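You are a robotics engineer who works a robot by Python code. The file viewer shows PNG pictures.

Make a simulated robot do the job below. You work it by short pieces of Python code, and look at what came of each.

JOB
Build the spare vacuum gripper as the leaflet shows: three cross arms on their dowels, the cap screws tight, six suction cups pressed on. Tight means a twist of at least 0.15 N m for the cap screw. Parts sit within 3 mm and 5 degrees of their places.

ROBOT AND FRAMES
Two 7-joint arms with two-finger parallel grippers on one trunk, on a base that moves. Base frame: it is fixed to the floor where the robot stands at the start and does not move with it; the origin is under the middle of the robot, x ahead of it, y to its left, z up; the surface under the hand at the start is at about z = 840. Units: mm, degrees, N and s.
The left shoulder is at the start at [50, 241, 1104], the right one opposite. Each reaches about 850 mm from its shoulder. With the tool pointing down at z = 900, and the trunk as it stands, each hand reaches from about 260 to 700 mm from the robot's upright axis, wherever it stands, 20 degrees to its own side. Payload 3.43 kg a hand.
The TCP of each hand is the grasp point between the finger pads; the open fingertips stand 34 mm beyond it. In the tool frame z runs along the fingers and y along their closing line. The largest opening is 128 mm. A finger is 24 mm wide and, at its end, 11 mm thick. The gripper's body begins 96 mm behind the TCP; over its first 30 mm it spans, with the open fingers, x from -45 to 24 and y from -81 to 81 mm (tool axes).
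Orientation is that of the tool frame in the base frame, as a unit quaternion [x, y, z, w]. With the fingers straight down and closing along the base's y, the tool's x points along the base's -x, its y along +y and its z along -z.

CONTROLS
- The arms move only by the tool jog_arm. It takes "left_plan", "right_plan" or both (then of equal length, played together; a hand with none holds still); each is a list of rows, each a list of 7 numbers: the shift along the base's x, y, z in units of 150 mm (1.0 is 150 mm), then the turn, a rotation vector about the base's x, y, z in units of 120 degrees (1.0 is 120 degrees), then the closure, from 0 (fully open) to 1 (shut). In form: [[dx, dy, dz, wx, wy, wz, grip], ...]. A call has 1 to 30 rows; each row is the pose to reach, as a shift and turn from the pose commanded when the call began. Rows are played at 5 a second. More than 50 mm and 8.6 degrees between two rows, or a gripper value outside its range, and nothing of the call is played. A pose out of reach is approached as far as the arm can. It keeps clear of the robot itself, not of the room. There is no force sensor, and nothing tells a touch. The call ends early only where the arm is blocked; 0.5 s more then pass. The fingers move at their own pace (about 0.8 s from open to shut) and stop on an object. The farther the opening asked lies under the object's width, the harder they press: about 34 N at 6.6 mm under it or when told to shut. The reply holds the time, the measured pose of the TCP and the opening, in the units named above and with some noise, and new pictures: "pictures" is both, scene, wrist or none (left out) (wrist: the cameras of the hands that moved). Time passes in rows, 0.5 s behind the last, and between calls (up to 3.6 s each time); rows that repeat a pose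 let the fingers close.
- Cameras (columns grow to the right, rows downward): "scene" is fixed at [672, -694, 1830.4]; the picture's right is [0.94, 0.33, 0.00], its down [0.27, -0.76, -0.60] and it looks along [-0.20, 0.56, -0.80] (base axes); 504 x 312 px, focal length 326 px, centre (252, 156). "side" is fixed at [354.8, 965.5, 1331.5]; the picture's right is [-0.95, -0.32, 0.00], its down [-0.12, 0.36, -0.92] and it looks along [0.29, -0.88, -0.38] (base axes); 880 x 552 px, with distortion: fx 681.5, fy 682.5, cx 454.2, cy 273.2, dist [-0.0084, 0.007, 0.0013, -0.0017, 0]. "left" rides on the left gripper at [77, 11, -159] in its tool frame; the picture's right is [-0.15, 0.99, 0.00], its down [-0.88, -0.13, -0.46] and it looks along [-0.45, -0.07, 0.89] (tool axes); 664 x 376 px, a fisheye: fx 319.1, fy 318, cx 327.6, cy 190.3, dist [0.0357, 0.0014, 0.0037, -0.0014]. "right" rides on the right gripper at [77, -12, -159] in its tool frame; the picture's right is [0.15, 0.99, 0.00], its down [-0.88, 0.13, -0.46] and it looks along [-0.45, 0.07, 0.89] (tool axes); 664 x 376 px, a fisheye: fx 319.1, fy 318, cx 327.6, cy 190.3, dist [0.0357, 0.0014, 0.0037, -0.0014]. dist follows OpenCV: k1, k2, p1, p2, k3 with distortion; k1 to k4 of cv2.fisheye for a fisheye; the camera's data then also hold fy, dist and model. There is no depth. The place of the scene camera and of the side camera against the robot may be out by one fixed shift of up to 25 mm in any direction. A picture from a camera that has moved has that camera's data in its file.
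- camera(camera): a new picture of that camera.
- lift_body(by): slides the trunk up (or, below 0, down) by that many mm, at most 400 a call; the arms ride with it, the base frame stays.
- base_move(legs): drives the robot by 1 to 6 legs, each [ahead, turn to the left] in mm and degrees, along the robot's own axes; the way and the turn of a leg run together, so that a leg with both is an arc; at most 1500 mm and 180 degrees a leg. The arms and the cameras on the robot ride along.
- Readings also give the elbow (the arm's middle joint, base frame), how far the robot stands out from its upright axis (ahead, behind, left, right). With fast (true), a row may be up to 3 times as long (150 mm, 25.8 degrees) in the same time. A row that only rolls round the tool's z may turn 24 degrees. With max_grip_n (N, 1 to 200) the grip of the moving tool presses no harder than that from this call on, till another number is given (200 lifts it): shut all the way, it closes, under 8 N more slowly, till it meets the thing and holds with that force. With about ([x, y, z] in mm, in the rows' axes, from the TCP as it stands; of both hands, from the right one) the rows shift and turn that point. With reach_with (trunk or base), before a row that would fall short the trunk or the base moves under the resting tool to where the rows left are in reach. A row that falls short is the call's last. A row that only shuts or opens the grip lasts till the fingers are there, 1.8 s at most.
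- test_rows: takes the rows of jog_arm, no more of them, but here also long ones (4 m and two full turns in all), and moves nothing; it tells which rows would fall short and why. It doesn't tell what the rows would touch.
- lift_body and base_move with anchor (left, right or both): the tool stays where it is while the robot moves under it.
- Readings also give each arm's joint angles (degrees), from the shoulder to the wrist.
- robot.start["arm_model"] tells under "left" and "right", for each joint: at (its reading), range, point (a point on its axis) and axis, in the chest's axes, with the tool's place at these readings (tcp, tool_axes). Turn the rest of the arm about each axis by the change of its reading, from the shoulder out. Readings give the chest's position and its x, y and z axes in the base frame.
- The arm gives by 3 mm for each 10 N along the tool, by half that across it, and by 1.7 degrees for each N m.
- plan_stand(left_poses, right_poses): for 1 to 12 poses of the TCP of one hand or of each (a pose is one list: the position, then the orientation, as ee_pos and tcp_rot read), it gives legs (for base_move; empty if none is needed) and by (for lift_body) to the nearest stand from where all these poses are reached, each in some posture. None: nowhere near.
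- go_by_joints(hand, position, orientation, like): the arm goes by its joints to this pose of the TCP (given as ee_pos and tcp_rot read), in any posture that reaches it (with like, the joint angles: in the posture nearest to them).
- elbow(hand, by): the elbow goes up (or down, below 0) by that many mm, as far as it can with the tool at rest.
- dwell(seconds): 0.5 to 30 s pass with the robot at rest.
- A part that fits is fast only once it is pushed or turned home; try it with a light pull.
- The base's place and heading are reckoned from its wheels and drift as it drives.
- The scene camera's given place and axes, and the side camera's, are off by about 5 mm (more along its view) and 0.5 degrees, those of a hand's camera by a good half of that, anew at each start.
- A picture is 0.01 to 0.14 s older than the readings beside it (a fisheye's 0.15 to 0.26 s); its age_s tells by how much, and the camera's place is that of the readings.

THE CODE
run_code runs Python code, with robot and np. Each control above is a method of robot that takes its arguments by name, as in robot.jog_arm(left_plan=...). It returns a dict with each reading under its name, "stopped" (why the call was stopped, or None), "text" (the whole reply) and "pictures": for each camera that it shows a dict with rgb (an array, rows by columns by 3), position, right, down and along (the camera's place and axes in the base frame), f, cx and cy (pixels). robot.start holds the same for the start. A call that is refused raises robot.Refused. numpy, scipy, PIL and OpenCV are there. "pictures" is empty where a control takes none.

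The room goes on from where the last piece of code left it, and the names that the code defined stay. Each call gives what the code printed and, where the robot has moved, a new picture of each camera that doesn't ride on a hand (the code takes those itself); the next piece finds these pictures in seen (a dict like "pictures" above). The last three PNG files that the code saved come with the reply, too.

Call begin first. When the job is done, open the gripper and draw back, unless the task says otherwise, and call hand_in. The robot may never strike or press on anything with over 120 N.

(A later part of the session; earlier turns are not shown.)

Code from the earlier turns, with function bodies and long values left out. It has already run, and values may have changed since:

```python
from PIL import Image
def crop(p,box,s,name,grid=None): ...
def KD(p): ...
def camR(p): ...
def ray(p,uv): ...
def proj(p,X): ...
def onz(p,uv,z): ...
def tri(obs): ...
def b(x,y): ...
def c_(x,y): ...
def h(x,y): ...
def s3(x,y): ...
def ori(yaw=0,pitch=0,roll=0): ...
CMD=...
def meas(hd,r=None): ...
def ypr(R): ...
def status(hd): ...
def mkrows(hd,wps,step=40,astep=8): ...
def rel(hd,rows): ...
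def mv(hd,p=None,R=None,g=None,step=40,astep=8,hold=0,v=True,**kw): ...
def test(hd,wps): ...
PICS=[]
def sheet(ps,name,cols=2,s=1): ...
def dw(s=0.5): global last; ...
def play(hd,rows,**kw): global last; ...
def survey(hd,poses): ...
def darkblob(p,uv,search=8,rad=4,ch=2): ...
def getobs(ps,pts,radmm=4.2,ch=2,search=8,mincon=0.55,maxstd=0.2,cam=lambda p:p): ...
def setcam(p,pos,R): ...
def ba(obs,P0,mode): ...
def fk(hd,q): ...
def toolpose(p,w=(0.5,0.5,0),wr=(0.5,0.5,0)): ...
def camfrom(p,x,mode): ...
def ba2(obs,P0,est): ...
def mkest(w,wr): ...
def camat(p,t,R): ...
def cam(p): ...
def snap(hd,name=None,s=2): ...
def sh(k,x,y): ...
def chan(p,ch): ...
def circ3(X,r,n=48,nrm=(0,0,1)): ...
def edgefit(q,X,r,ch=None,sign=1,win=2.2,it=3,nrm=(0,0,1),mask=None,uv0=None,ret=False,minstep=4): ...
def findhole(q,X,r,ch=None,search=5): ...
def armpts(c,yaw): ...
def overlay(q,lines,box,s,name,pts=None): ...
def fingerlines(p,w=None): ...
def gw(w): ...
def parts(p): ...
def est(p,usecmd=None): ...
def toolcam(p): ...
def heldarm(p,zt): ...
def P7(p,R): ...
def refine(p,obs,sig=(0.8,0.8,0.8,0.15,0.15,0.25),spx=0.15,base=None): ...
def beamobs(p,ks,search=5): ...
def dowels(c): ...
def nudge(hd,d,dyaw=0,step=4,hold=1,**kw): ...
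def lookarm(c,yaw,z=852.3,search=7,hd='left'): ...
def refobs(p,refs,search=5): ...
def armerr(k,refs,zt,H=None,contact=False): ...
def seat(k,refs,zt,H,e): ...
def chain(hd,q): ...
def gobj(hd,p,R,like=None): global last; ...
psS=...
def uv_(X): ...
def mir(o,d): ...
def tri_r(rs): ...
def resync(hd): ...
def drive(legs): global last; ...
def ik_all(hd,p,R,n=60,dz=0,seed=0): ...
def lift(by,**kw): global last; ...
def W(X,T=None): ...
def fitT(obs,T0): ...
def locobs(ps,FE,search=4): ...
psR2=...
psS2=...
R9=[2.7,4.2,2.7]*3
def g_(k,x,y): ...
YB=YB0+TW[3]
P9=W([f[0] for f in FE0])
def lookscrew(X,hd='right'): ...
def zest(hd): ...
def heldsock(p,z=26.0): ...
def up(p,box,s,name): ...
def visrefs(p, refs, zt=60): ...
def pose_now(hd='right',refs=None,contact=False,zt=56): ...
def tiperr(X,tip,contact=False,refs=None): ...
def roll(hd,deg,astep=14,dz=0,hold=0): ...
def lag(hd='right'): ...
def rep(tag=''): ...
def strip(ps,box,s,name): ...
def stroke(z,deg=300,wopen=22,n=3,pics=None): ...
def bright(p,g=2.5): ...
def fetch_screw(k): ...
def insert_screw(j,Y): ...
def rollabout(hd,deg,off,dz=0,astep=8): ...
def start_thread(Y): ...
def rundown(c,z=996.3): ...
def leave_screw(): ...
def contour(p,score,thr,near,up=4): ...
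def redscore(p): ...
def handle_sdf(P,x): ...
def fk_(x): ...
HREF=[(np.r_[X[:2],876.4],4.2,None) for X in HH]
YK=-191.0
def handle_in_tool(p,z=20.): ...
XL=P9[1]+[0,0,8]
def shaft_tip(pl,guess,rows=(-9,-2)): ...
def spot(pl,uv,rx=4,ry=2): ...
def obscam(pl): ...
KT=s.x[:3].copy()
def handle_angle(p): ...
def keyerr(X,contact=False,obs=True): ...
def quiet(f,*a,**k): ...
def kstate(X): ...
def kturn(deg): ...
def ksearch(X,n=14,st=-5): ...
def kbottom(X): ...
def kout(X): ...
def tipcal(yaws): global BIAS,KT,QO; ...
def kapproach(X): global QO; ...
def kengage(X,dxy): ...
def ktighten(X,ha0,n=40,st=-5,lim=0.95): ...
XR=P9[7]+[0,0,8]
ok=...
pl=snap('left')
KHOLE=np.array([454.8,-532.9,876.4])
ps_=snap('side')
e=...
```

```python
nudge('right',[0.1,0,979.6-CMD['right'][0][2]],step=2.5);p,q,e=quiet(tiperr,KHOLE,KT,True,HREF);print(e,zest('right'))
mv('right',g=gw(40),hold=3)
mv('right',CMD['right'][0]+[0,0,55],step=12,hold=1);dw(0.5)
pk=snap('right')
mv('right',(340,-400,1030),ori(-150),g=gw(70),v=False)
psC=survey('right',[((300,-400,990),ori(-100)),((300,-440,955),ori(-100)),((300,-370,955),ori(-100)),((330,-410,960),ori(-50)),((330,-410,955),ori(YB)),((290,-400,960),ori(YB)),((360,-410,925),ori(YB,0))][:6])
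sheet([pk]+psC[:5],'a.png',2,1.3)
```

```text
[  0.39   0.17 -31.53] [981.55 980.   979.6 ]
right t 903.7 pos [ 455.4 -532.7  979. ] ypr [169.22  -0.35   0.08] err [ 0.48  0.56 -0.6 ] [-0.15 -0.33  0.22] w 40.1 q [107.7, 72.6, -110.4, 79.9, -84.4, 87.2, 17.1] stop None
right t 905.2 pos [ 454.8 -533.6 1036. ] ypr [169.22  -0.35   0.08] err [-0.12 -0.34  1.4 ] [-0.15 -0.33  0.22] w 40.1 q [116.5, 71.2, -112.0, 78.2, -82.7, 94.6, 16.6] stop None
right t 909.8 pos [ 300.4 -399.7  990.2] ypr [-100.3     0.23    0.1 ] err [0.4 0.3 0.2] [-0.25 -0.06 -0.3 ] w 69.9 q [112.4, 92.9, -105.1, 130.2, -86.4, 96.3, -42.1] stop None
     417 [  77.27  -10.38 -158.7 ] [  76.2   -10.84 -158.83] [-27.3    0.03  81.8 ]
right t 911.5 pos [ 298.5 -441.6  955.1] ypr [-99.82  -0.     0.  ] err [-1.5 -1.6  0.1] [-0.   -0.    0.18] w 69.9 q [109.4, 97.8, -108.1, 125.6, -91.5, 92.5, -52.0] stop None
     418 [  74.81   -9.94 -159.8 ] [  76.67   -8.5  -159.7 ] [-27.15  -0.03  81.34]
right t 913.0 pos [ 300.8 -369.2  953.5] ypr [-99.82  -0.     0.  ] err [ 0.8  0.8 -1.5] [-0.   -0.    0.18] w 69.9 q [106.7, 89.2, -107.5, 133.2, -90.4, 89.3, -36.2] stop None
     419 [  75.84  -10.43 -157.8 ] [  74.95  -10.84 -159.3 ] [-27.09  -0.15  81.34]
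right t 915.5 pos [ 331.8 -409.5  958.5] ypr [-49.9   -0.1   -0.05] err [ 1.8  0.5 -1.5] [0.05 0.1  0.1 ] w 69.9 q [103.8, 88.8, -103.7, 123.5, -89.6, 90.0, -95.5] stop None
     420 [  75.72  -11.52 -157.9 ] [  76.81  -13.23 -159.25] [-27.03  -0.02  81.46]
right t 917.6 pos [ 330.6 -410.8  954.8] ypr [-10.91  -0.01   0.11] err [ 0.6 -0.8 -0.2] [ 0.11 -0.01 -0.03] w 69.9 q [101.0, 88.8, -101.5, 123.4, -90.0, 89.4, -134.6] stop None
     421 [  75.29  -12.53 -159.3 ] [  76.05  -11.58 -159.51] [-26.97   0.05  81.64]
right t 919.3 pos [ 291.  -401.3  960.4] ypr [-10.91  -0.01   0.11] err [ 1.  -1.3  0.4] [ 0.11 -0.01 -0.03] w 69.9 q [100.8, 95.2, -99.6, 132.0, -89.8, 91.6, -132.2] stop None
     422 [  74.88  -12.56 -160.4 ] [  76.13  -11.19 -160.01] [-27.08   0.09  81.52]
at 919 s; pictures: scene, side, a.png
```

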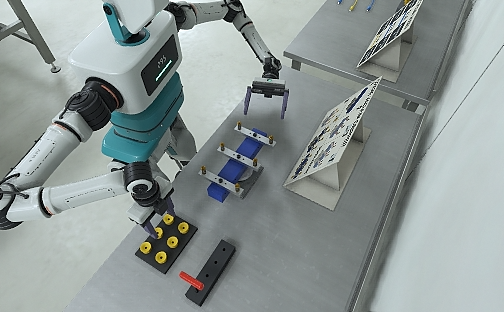

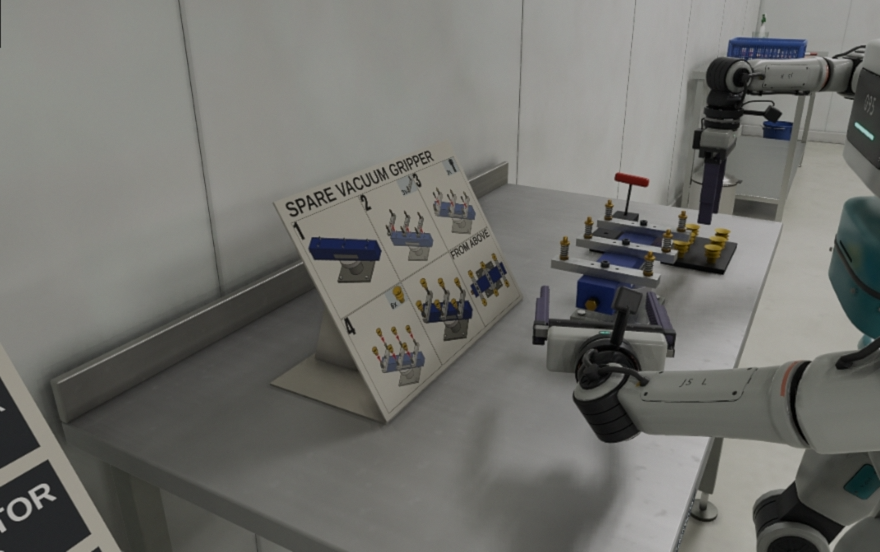

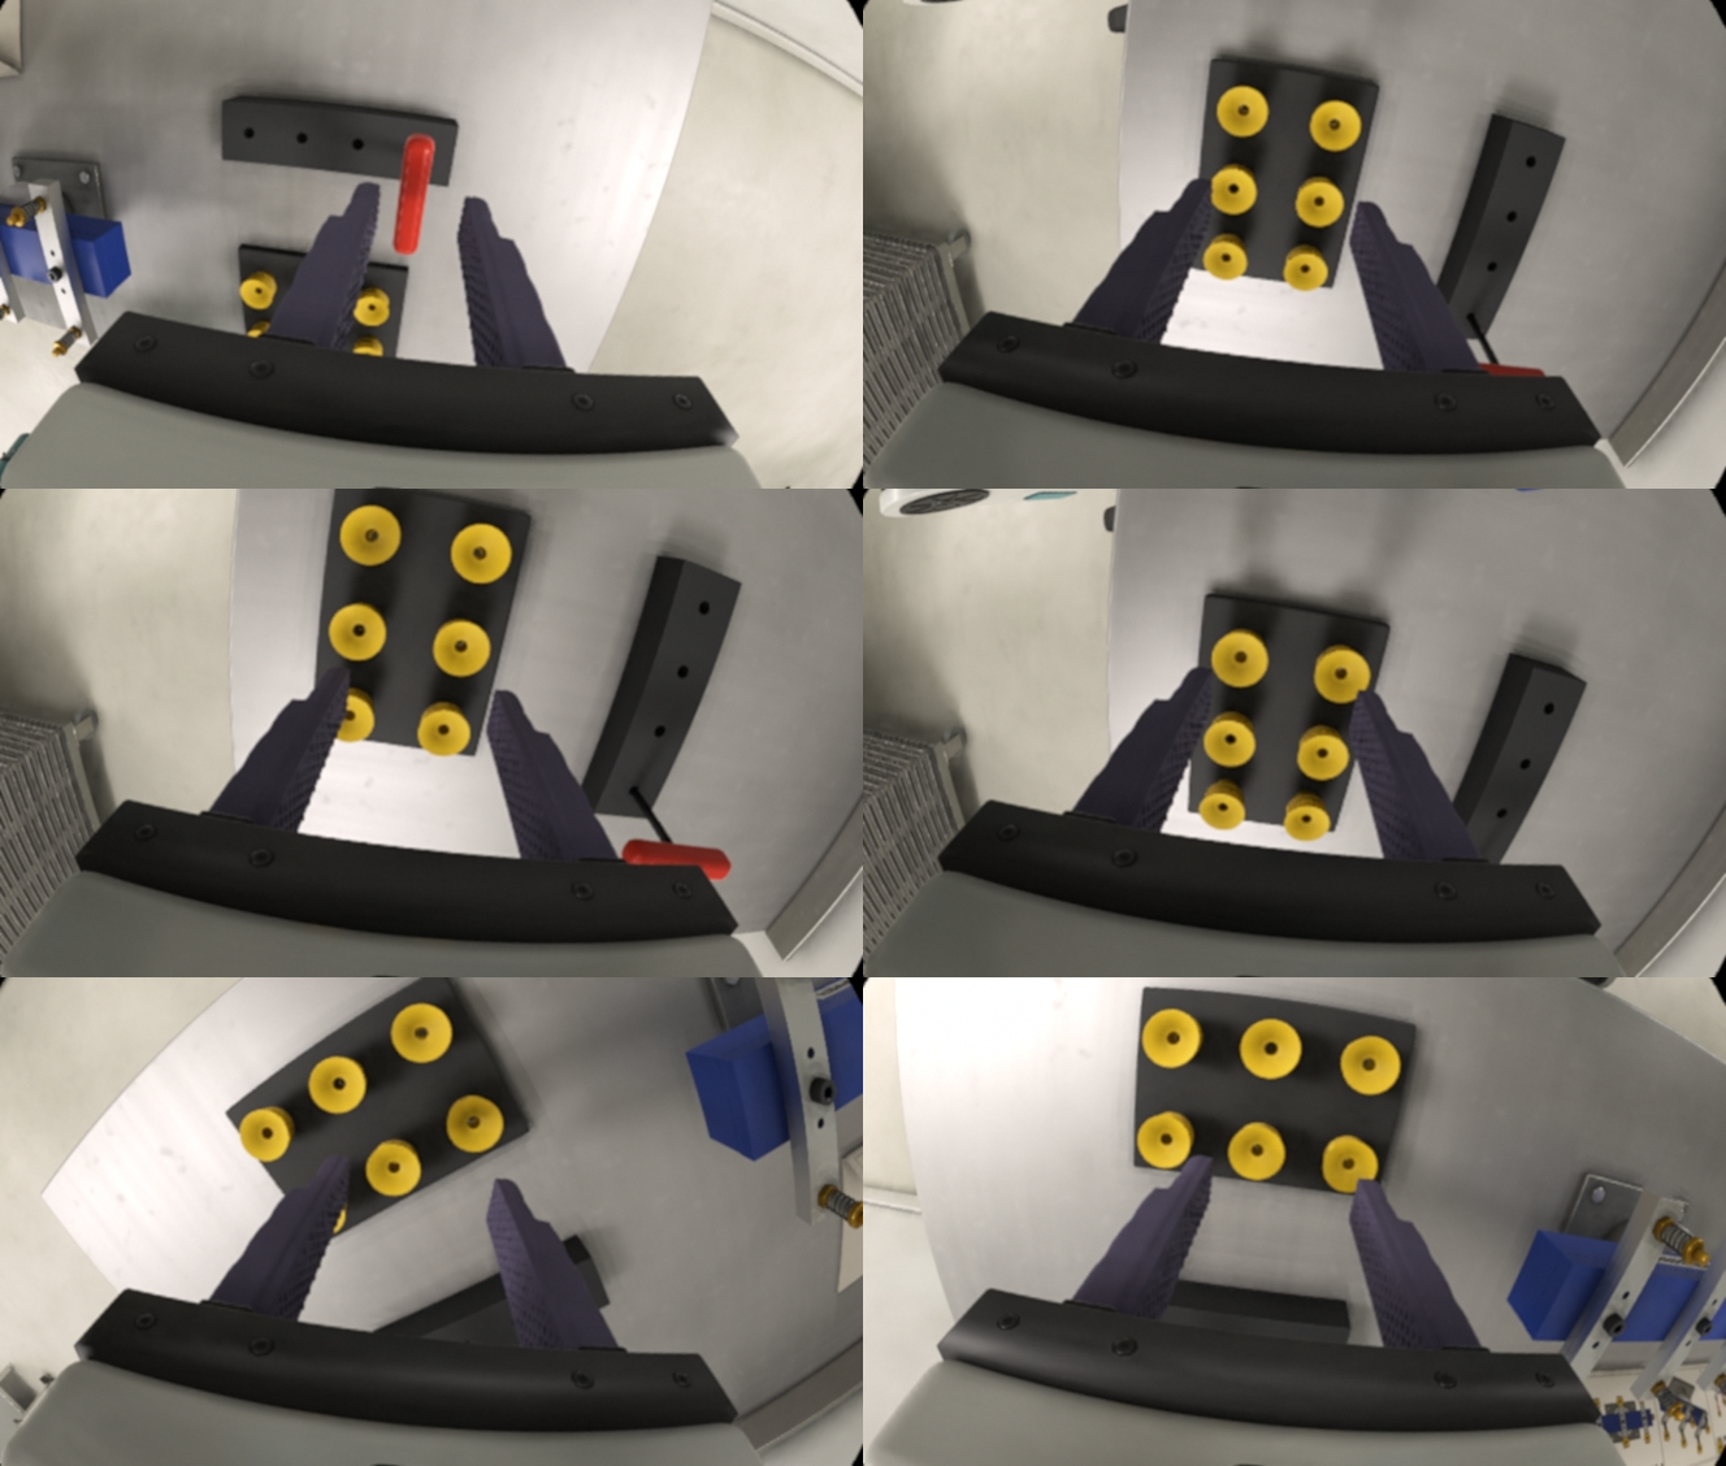

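```python
def sh(k,x,y): return ((x/1.3)-(k%2)*664-.1,(y/1.3)-(k//2)*376-.1)
init=[(1243,111),(1334,125),(1234,189),(1319,202),(1226,258),(1305,268)]
CU=np.array([onz(cam(psC[0]),sh(1,*uv),878)[0] for uv in init]);LIP=CU.copy()
for k in range(6):
    for it in range(2):
        o=[]
        for p_ in psC:
            q=cam(p_);uv=proj(q,CU[k])[0]
            if not(25<uv[0]<640 and 22<uv[1]<255): continue
            e=findhole(q,CU[k],3.4,0,5)
            if e: o.append((q,e[0],e[1]))
        X,r=tri([x[:2] for x in o]);CU[k]=X
    print(k,len(o),X,np.std(r),np.mean([x[2] for x in o]))
crop(psS2[1],(50,100,190,230),8,'a.png',10)
crop(psS[2],(60,80,190,200),8,'b.png',10)
crop(psC[1],(255,10,315,135),9,'c.png',10)
```

```text
0 6 [ 274.6  -360.13  876.3 ] 0.33870669054835956 3.417356087434271
1 6 [ 333.56 -371.41  876.47] 0.2564447092238186 3.3862280795608917
2 6 [ 264.29 -414.15  876.18] 0.2640496586292477 3.279399502247376
3 6 [ 323.16 -425.37  876.56] 0.23033791601808756 3.2965072726769313
4 5 [ 253.87 -468.14  876.43] 0.25317977802344327 3.2565618023718157
5 4 [ 312.86 -479.22  876.76] 0.1053268721647045 3.1502897202214353
at 919 s; pictures: a.png, b.png, c.png
```

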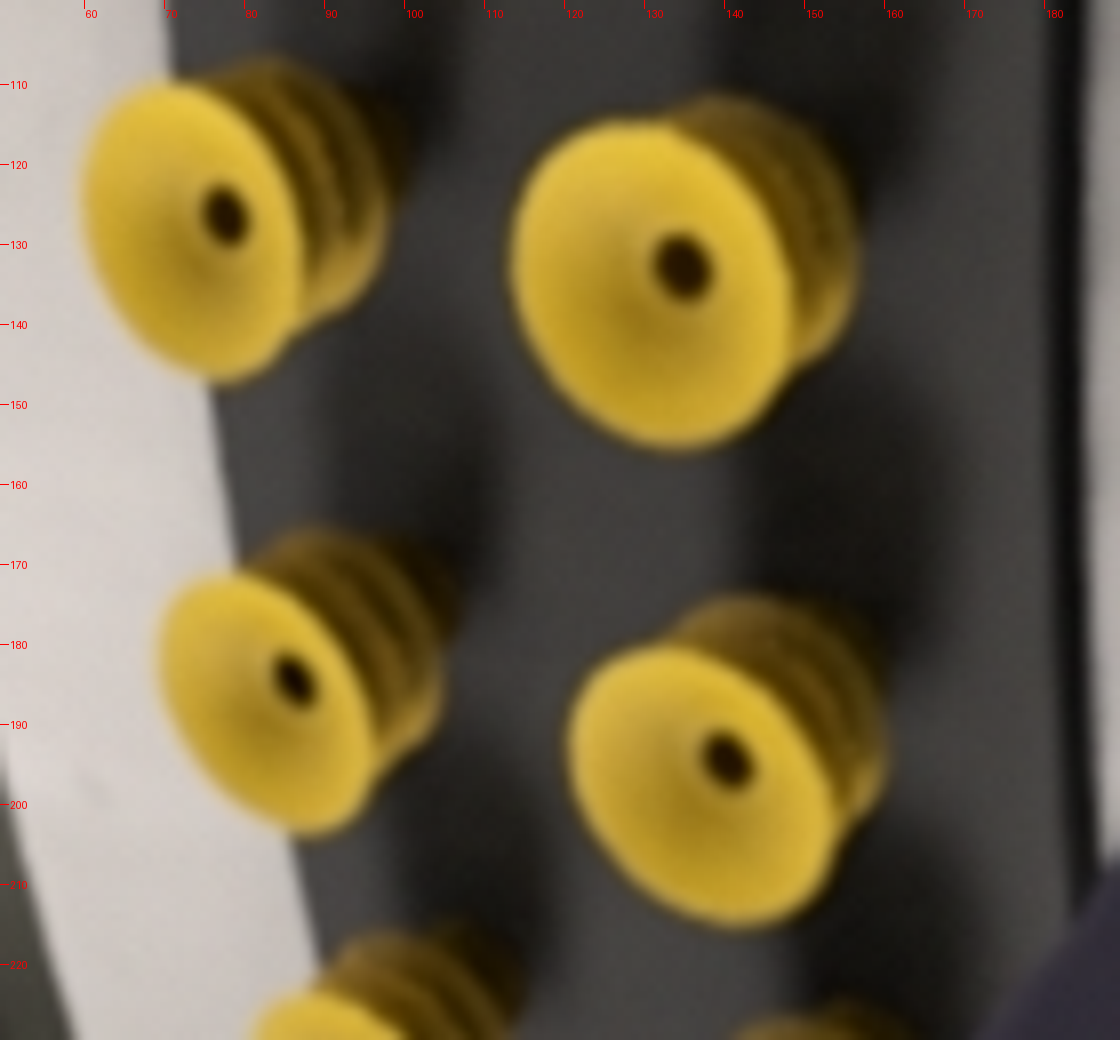

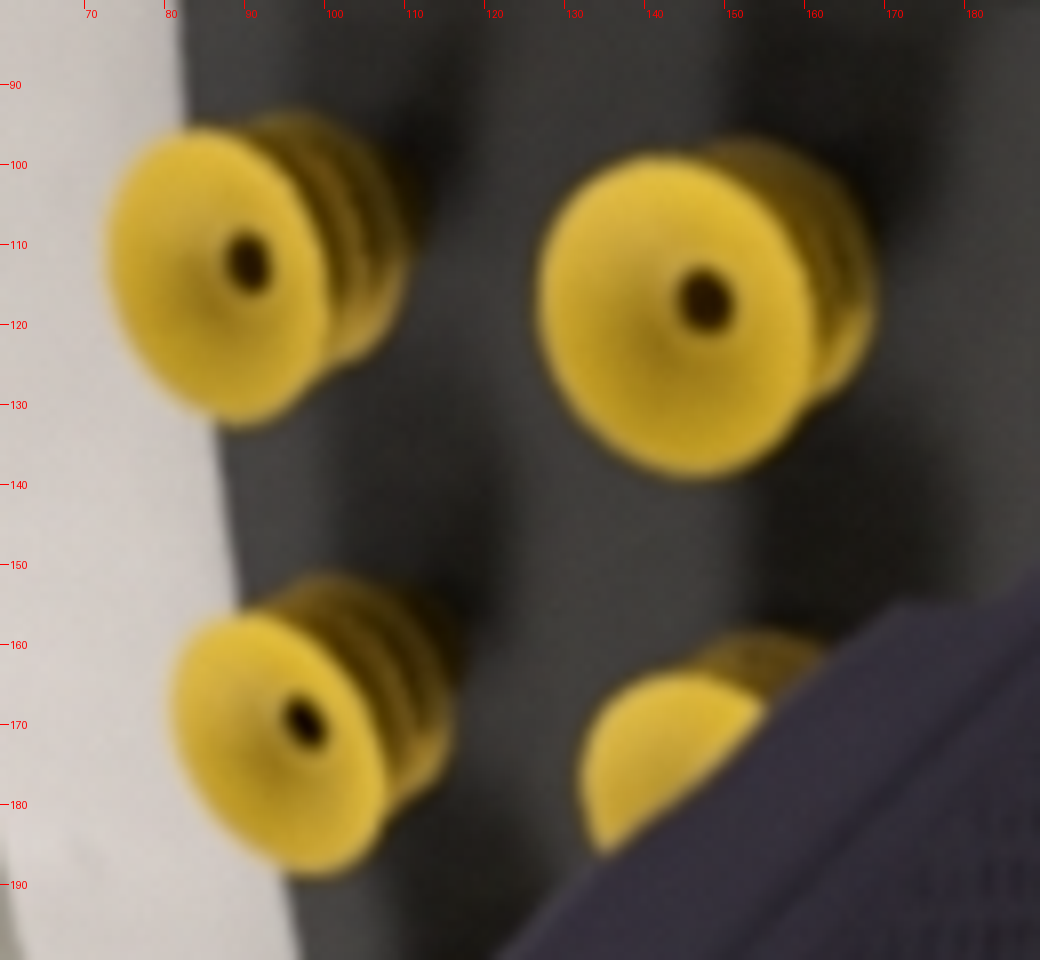

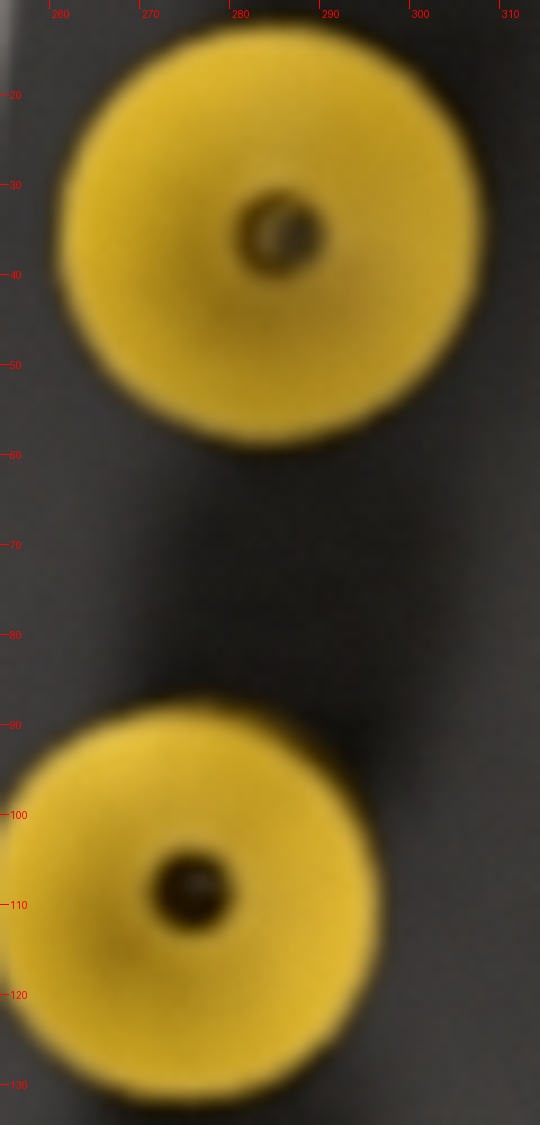

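```python
YEL=(1,0.5,-1.5)
for k in range(4):
    o=[]
    for p_ in psC+psS2[:3]:
        q=cam(p_);X=CU[k]+[0,0,5.5];uv=proj(q,X)[0]
        if not(35<uv[0]<640 and 28<uv[1]<240): continue
        e=edgefit(q,X,16,YEL,sign=-1,win=3)
        if e and e[2]<0.5: o.append((q,e[0],e[1]))
    X,r=tri([x[:2] for x in o]);print(k,len(o),X,X-CU[k],np.std(r),np.mean([x[2] for x in o]))
def barbs(L=65):
    out=[]
    for j in range(3):
        c=P9[3*j:3*j+3].mean(0);u=P9[3*j+2]-P9[3*j];u/=np.linalg.norm(u);out+=[c-L*u,c+L*u]
    return np.array(out)
BB=barbs();print(BB)
def stem(c,zc=27.5,zt=37): return [circ3(c+[0,0,zc],8),circ3(c+[0,0,zt],3),np.array([c,c+[0,0,zt]])]
pl=snap('left');QO=quiet(obscam,pl)
overlay(QO,sum([stem(c) for c in BB],[]),(255,40,440,130),9,'a.png')
p_=psR2[3];t,R=refine(p_,refobs(p_,[(X,r,0) for X,r in zip(P9,R9)]))
overlay(camat(p_,t,R),sum([stem(c) for c in BB],[]),(120,10,450,250),5,'b.png')
```

```text
0 7 [ 274.74 -360.39  883.12] [ 0.14 -0.26  6.81] 0.4098904781543878 16.178383812121012
1 5 [ 333.61 -371.71  883.69] [ 0.05 -0.3   7.22] 0.3014962686336267 16.294539848534527
2 8 [ 264.28 -414.35  882.94] [-0.01 -0.19  6.75] 0.4220485754033533 16.219144816991104
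3 4 [ 323.24 -425.66  883.69] [ 0.09 -0.29  7.13] 0.3443744328488978 16.317555977330077
[[ 382.29   10.5   960.13]
 [ 510.12  -13.16  960.13]
 [ 360.85  -96.96  960.13]
 [ 488.51 -121.47  960.13]
 [ 340.22 -205.43  960.13]
 [ 467.89 -229.96  960.13]]
  ref not found [464.91  -4.78 960.13]
  ref not found [ 443.36 -112.81  960.13]
  refine [-0.22 -0.44 -0.04  0.09 -0.05  0.01] res px [ 0.04  0.04  0.01  0.01 -0.07 -0.09 -0.07 -0.03  0.1  -0.07  0.04  0.03 -0.03  0.11]
at 919 s; pictures: a.png, b.png
```

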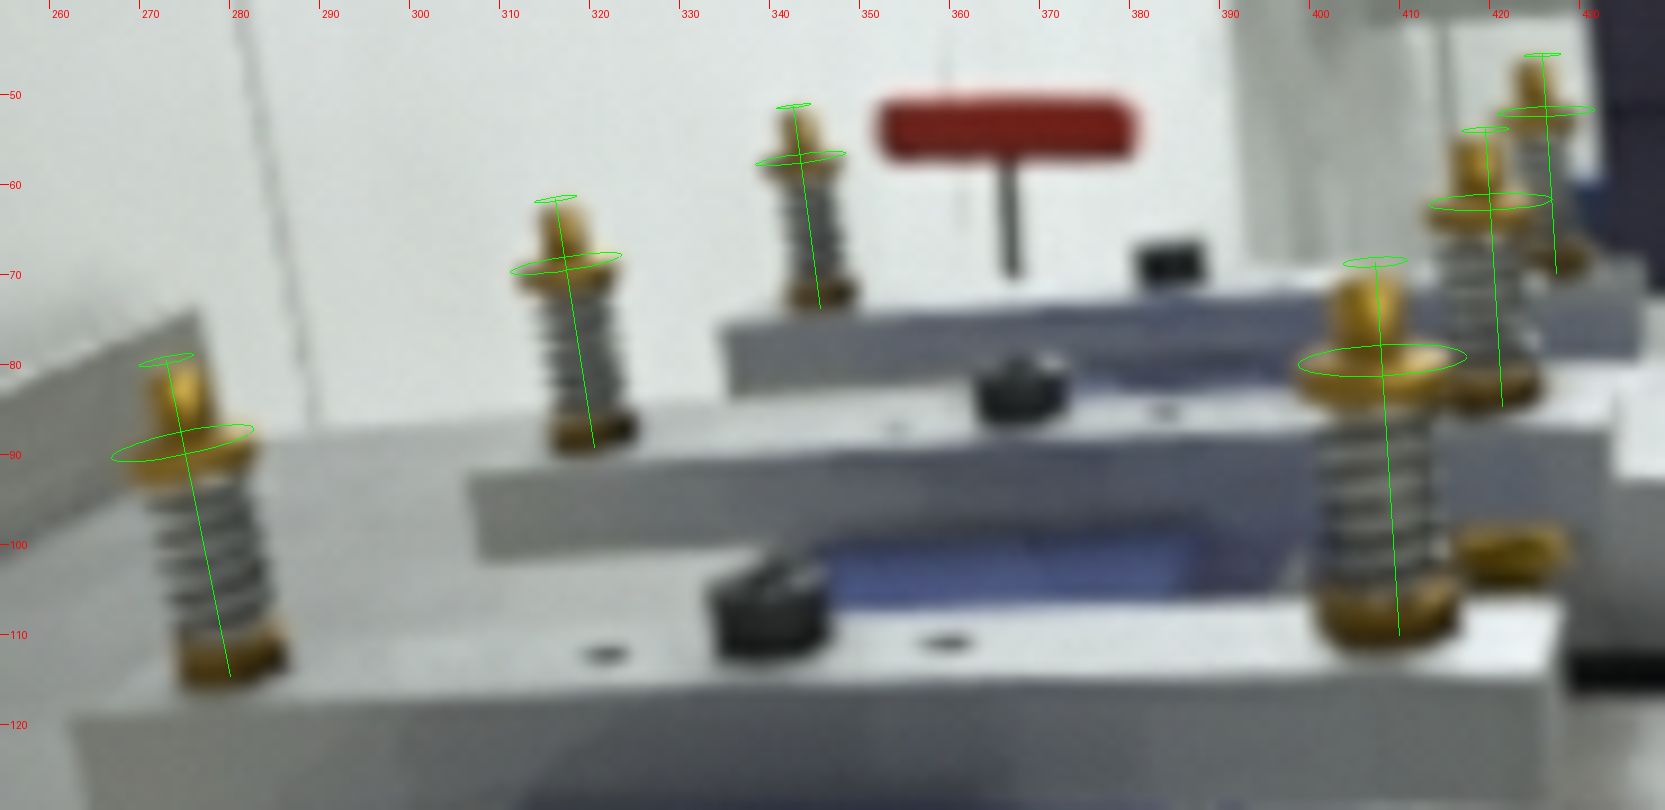

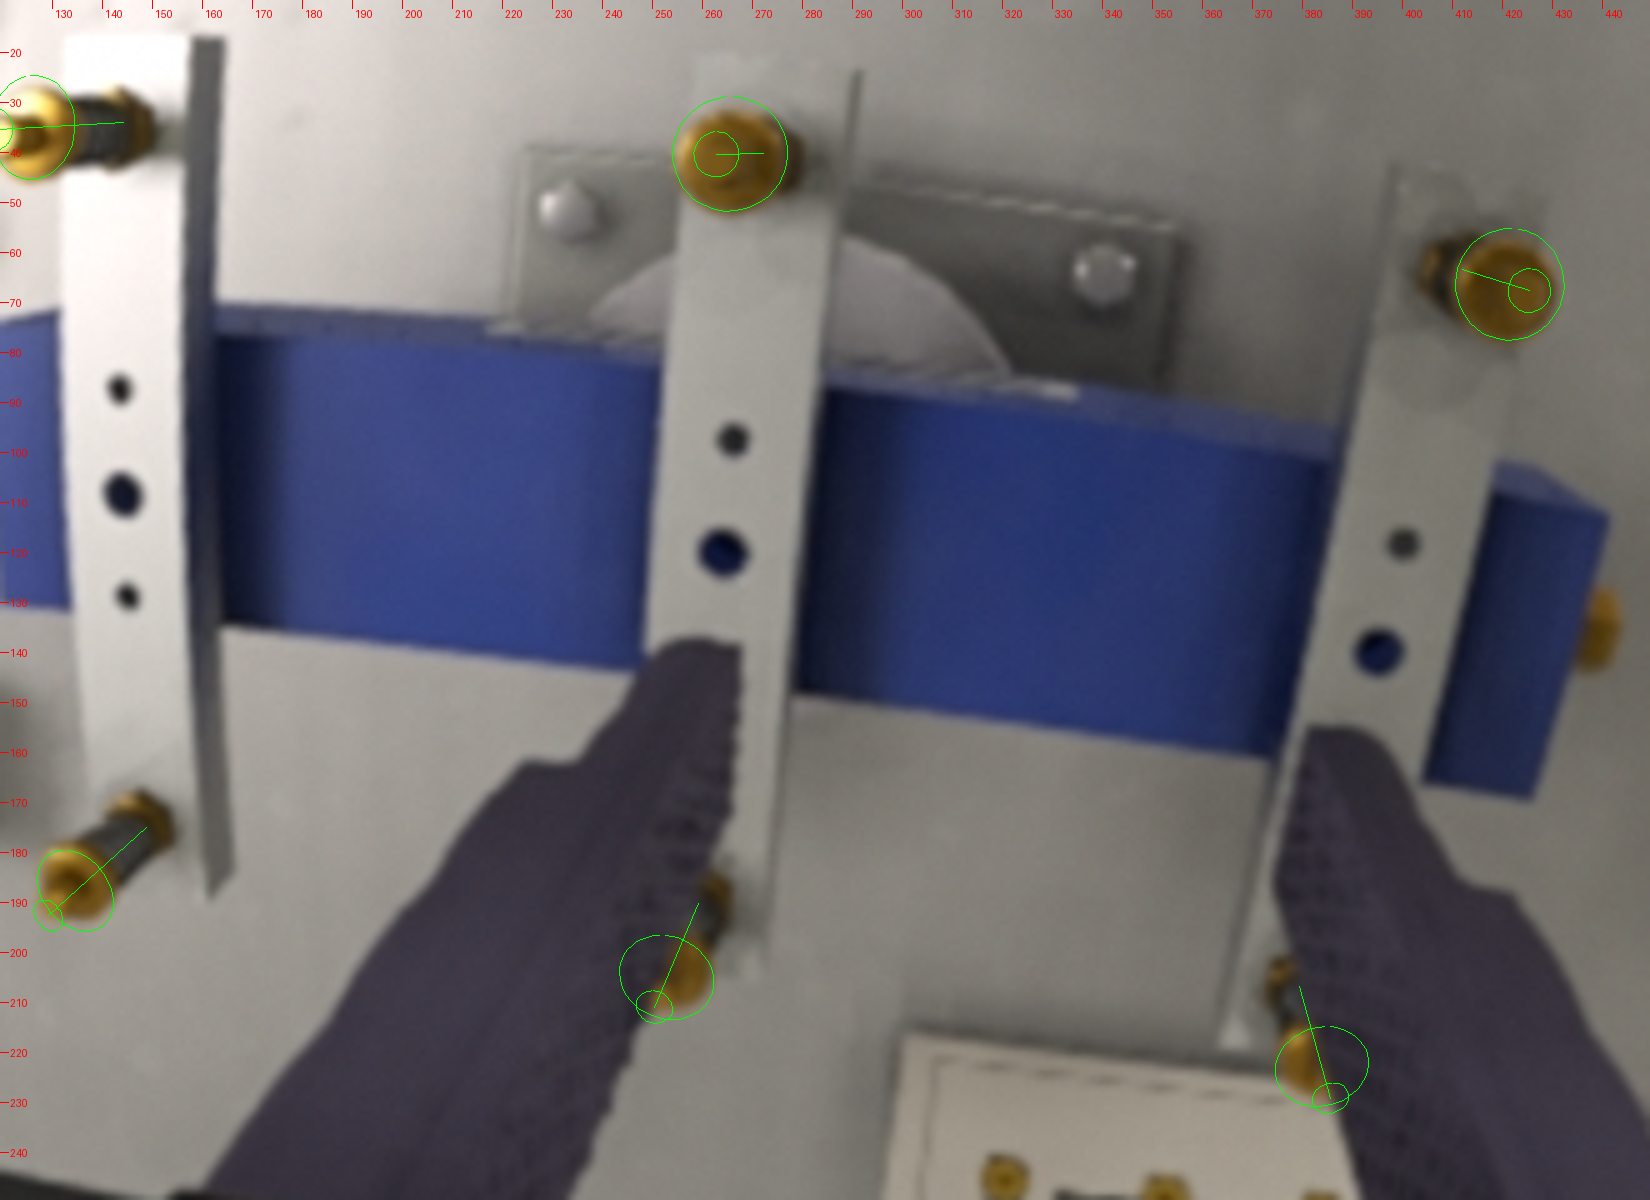

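```python
BB=barbs(64)
mv('right',(340,-330,1060),ori(YB),g=gw(60),v=False)
psB2=[]
for k,yw in((4,YB),(2,YB),(0,YB),(1,-191),(3,-191),(5,-191)):
    Rv=ori(yw);pos=BB[k]+[0,0,92]-Rv.apply([62,-8,0])
    if k==1: assert mv('right',(446,-5,1058),ori(-100),v=False)
    assert mv('right',pos,Rv,hold=1,v=False);dw(0.6);psB2.append(snap('right'))
for pos,yw in(((424,-60,1055),-191),((415,-165,1055),-191),((415,-165,1055),-100),((415,-165,1055),YB),((434,-60,1055),YB)):
    assert mv('right',pos,ori(yw),hold=1,v=False);dw(0.6);psB2.append(snap('right'))
HREFS=[(P9[k],R9[k],0) for k in(0,2,3,5,6,8)]
BR=(1,0.2,-1.2)
def collar(q,X,ret=False):
    c=X; d=q['position']-c; d[2]=0; n=np.linalg.norm(d); slant=n/(q['position'][2]-c[2])
    # the rim away from the camera's foot point is the top face's edge, free of the stem below
    m=(lambda P,rel_:(rel_@(-d/n))>-2.0) if slant>0.06 else None
    return edgefit(q,c,7.5,BR,sign=-1,win=2.5,mask=m)
ims=[]
for p_,k in zip(psB2,(4,2,0,1,3,5)):
    t,R=quiet(refine,p_,quiet(refobs,p_,visrefs(p_,HREFS,34)));q=camat(p_,t,R);X=BB[k]+[0,0,26]
    e=edgefit(q,X,7.5,BR,sign=-1,win=2.5);Y=onz(q,e[0],X[2])[0];print(k,Y-X,np.round(e[1:],2))
    u,v=proj(q,X)[0];ims.append(overlay(q,[circ3(Y,e[1])],(u-20,v-20,u+20,v+20),7,'a.png',[X]))
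im=Image.new('RGB',(280*6,280));[im.paste(m,(280*i,0)) for i,m in enumerate(ims)];im.save('a.png')
```

```text
4 [0.01 0.21 0.  ] [ 7.29  0.18 48.  ]
2 [0.15 0.15 0.  ] [ 7.24  0.17 48.  ]
0 [-0.01  0.34  0.  ] [ 7.25  0.26 48.  ]
1 [-0.34 -0.61  0.  ] [ 7.38  0.15 48.  ]
3 [-0.34 -0.23  0.  ] [ 7.3   0.18 48.  ]
5 [-0.49 -0.47  0.  ] [ 7.31  0.16 48.  ]
at 948 s; pictures: scene, side, a.png
```

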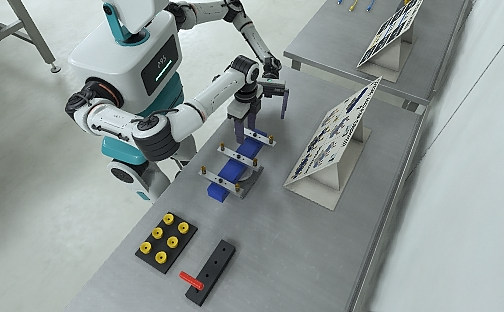

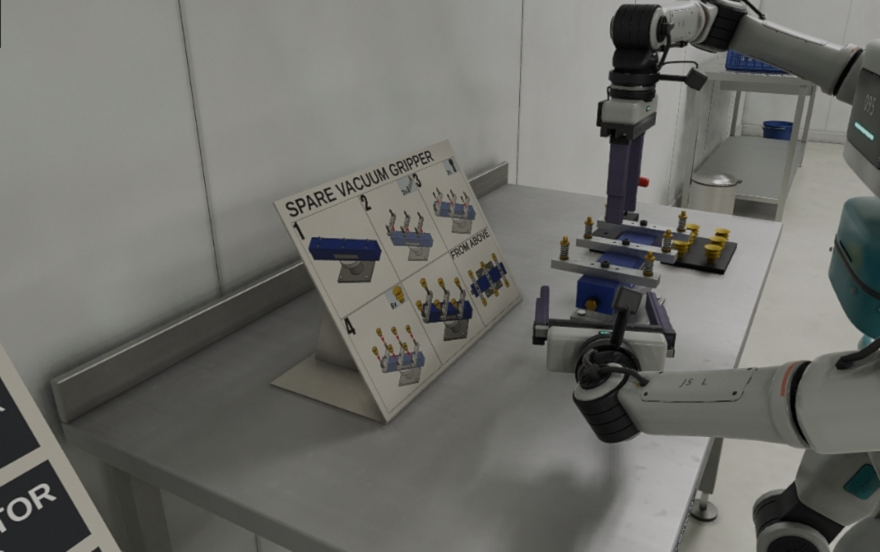

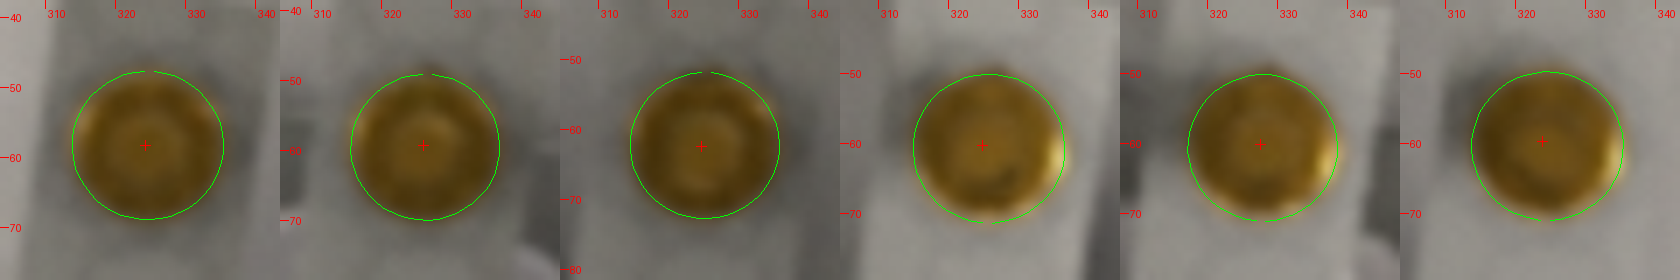

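```python
BB=BB+0.8*np.array([[-0.01,0.34,0],[-0.34,-0.61,0],[0.15,0.15,0],[-0.34,-0.23,0],[0.01,0.21,0],[-0.49,-0.47,0]])
ZL=883.3; ZCUP=ZL+18
def lookcup(k):
    p=snap('right');q=cam(p);e=findhole(q,CU[k],3.3,0,6);Y=onz(q,e[0],876.4)[0];t,R=est(p)
    print('  cup',Y-np.r_[CU[k][:2],876.4],'in tool',R.inv().apply(Y-t));return p,Y,Y-t
def heldcup(p,zl=18.):
    q=toolcam(p);e=findhole(q,np.array([0,0,zl+7]),3.3,0,7)
    if e is None: print('  no cup hole');return None
    h_=onz(q,e[0],zl+7)[0]
    # lip: use the rim on the far side from the camera and the near rim, clear of the pads
    m=lambda P,rel_:np.abs(rel_[:,1])<11
    l=edgefit(q,np.r_[h_[:2],zl],16.2,YEL,sign=-1,win=3,mask=lambda P,rel_:(np.abs(rel_[:,1])<13)&(rel_[:,0]<0))
    c=None if l is None else onz(q,l[0],zl)[0]
    print('  held hole px',e[0],'tool',h_,'lip',c,None if l is None else np.round(l[1:],2));return h_
def straddle(k,yaw):
    assert mv('right',(CU[k][0],CU[k][1],1000),ori(yaw),g=gw(46),v=False)
    assert mv('right',(CU[k][0]+.5,CU[k][1],930),ori(yaw),step=20,hold=1,v=False);dw(0.6)
    p,Y,d=lookcup(k);assert np.linalg.norm(d[:2])<5
    nudge('right',[d[0]*.6,d[1]*.6,ZCUP-CMD['right'][0][2]],step=10)
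    p,Y,d=lookcup(k)
    for i in range(2):
        if np.hypot(d[0],d[1])<0.7: break
        nudge('right',[d[0]*.6,d[1]*.6,0]);p,Y,d=lookcup(k)
    return p,-d[2]-7
assert mv('right',(380,-280,1060),ori(YB),v=False)
p,zl=straddle(1,YB);print(zl);heldcup(p,zl)
overlay(cam(p),fingerlines(p)+[circ3(np.r_[CU[1][:2],ZL],16.2)],(250,100,400,240),7,'a.png')
```

```text
Traceback (most recent call last):
  File "code104", line 27, in <module>
    p,zl=straddle(1,YB);print(zl);heldcup(p,zl)
         ~~~~~~~~^^^^^^
  File "code104", line 19, in straddle
    p,Y,d=lookcup(k);assert np.linalg.norm(d[:2])<5
          ~~~~~~~^^^
  File "code104", line 5, in lookcup
    p=snap('right');q=cam(p);e=findhole(q,CU[k],3.3,0,6);Y=onz(q,e[0],876.4)[0];t,R=est(p)
                                                                 ~^^^
TypeError: 'NoneType' object is not subscriptable
at 952 s; pictures: scene, side
```

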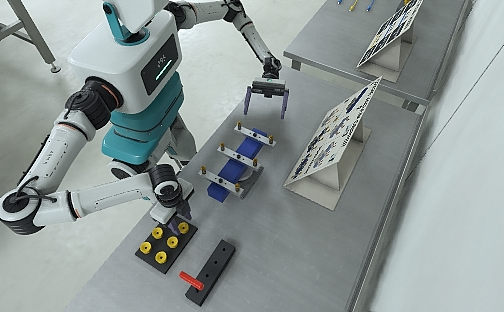

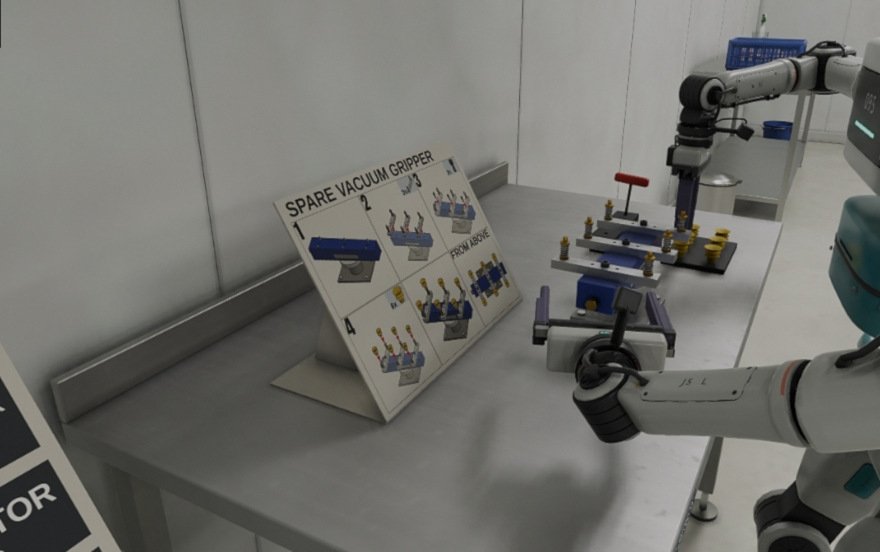

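```python
p=PICS[-1];q=cam(p);print(darkblob(q,proj(q,CU[1])[0],6,4.6,0))
overlay(q,fingerlines(p)+[circ3(np.r_[CU[1][:2],ZL],16.2)],(250,100,400,240),7,'a.png',CU)
```

```text
(array([322.7 , 151.15]), np.float64(4.632670846573351), np.float64(0.4645669291338583), np.float64(0.11157047680059466))
at 952 s; pictures: a.png
```

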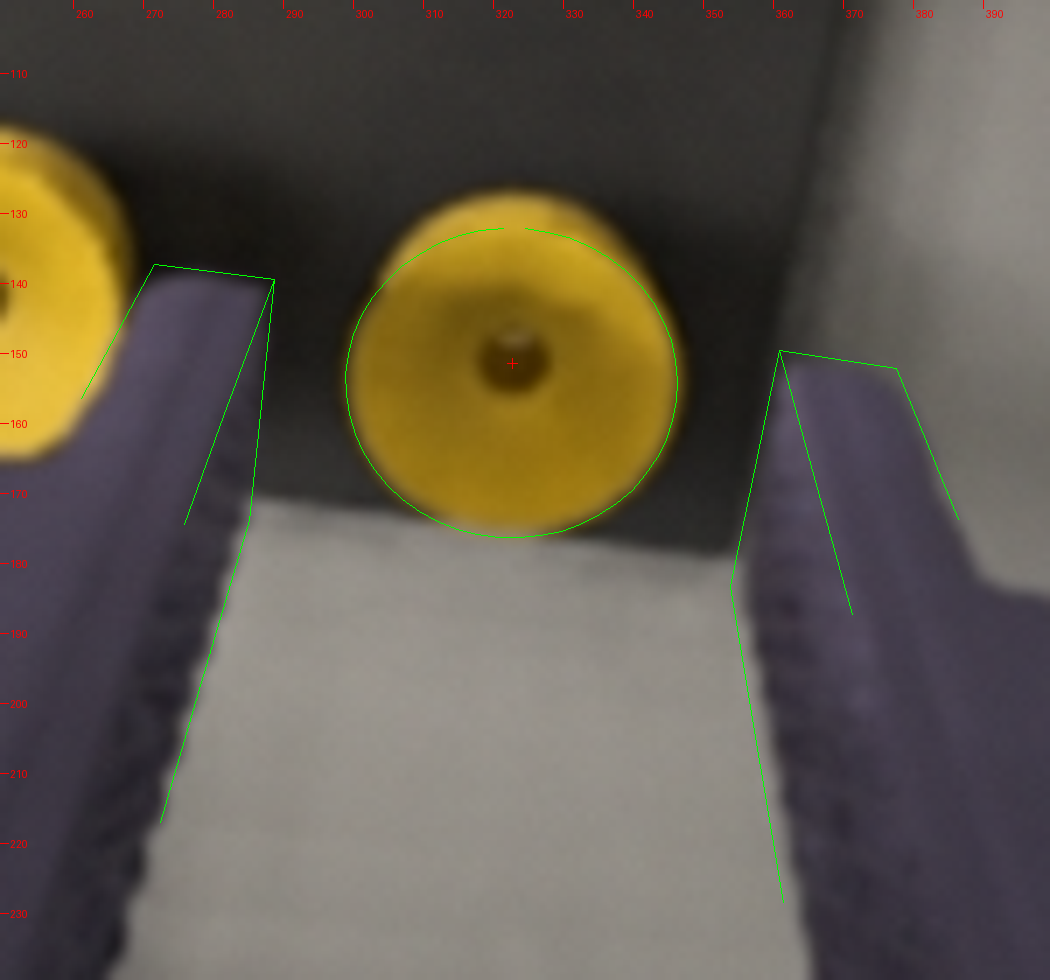

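```python
def cuphole(q,X,search=6):
    b_=darkblob(q,proj(q,X)[0],search,3.3*320/np.linalg.norm(X-q['position']),0)
    if b_ is None: return None
    e=edgefit(q,X,3.4,(1,0.5,-1.0),uv0=b_[0],win=2.0)
    return e
def lookcup(k):
    p=snap('right');q=cam(p);e=cuphole(q,CU[k]);Y=onz(q,e[0],876.4)[0];t,R=est(p)
    print('  cup',Y-np.r_[CU[k][:2],876.4],'in tool',R.inv().apply(Y-t),np.round(e[1:],2));return p,Y,Y-t
def heldcup(p,zl=18.):
    q=toolcam(p);e=cuphole(q,np.array([0,0,zl+7]),7)
    if e is None: print('  no cup hole');return None
    h_=onz(q,e[0],zl+7)[0]
    l=edgefit(q,np.r_[h_[:2],zl],16.2,YEL,sign=-1,win=3,mask=lambda P,rel_:(np.abs(rel_[:,1])<14.5)&(rel_[:,0]<0))
    c=None
    if l is not None: c=onz(q,proj(q,np.r_[h_[:2],zl]+[-16.2,0,0])[0]*0+l[0],zl)[0]+[-(l[1]-16.2),0,0]
    print('  held hole px',e[0],'tool',h_,np.round(e[1:],2),'lip',c,None if l is None else np.round(l[1:],2));return h_
def straddle2(k):
    p,Y,d=lookcup(k);assert np.linalg.norm(d[:2])<5
    nudge('right',[d[0]*.6,d[1]*.6,ZCUP-CMD['right'][0][2]],step=10)
    p,Y,d=lookcup(k)
    for i in range(2):
        if np.hypot(d[0],d[1])<0.7: break
        nudge('right',[d[0]*.6,d[1]*.6,0]);p,Y,d=lookcup(k)
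    return p,-d[2]-7
p0,zl=straddle2(1);print(zl);heldcup(p0,zl)
mv('right',g=1.0,hold=3);dw(0.5)
p1=snap('right');heldcup(p1,zl)
mv('right',CMD['right'][0]+[0,0,24],step=4,v=False)
mv('right',CMD['right'][0]+[0,0,50],step=20,hold=1);dw(0.5)
p2=snap('right');Hc=heldcup(p2,zl)
strip([p0,p1,p2],(280,120,365,205),7,'a.png')
```

```text
cup [-0.4   0.18  0.  ] in tool [ 0.15  0.1  54.58] [ 3.45  0.45 48.  ]
  cup [0.01 0.23 0.  ] in tool [-0.08  0.39 24.96] [ 3.28  0.15 48.  ]
17.96119594554034
  held hole px [322.59 167.49] tool [-0.09  0.38 24.96] [ 3.29  0.15 48.  ] lip [ 0.61  0.4  17.96] [16.52  0.13 17.  ]
right t 955.0 pos [ 333.7 -372.9  899.5] ypr [-11.02  -0.03   0.34] err [-0.27 -1.7  -1.8 ] [ 0.34 -0.03 -0.14] w 29.8 q [94.4, 82.6, -106.6, 125.2, -96.5, 79.5, -125.8] stop None
  held hole px [322.38 167.4 ] tool [-0.05  0.24 24.96] [ 3.39  0.27 48.  ] lip [ 0.62  0.22 17.96] [16.34  0.14 17.  ]
right t 958.1 pos [ 334.1 -371.1  975.5] ypr [-11.14  -0.02   0.23] err [0.13 0.1  0.2 ] [ 0.23 -0.02 -0.26] w 29.8 q [101.0, 83.4, -98.1, 126.2, -87.2, 91.4, -126.1] stop None
  held hole px [322.31 167.43] tool [-0.08  0.2  24.96] [ 3.34  0.19 48.  ] lip [ 0.76  0.43 17.96] [14.64  0.19 17.  ]
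at 959 s; pictures: scene, side, a.png
```

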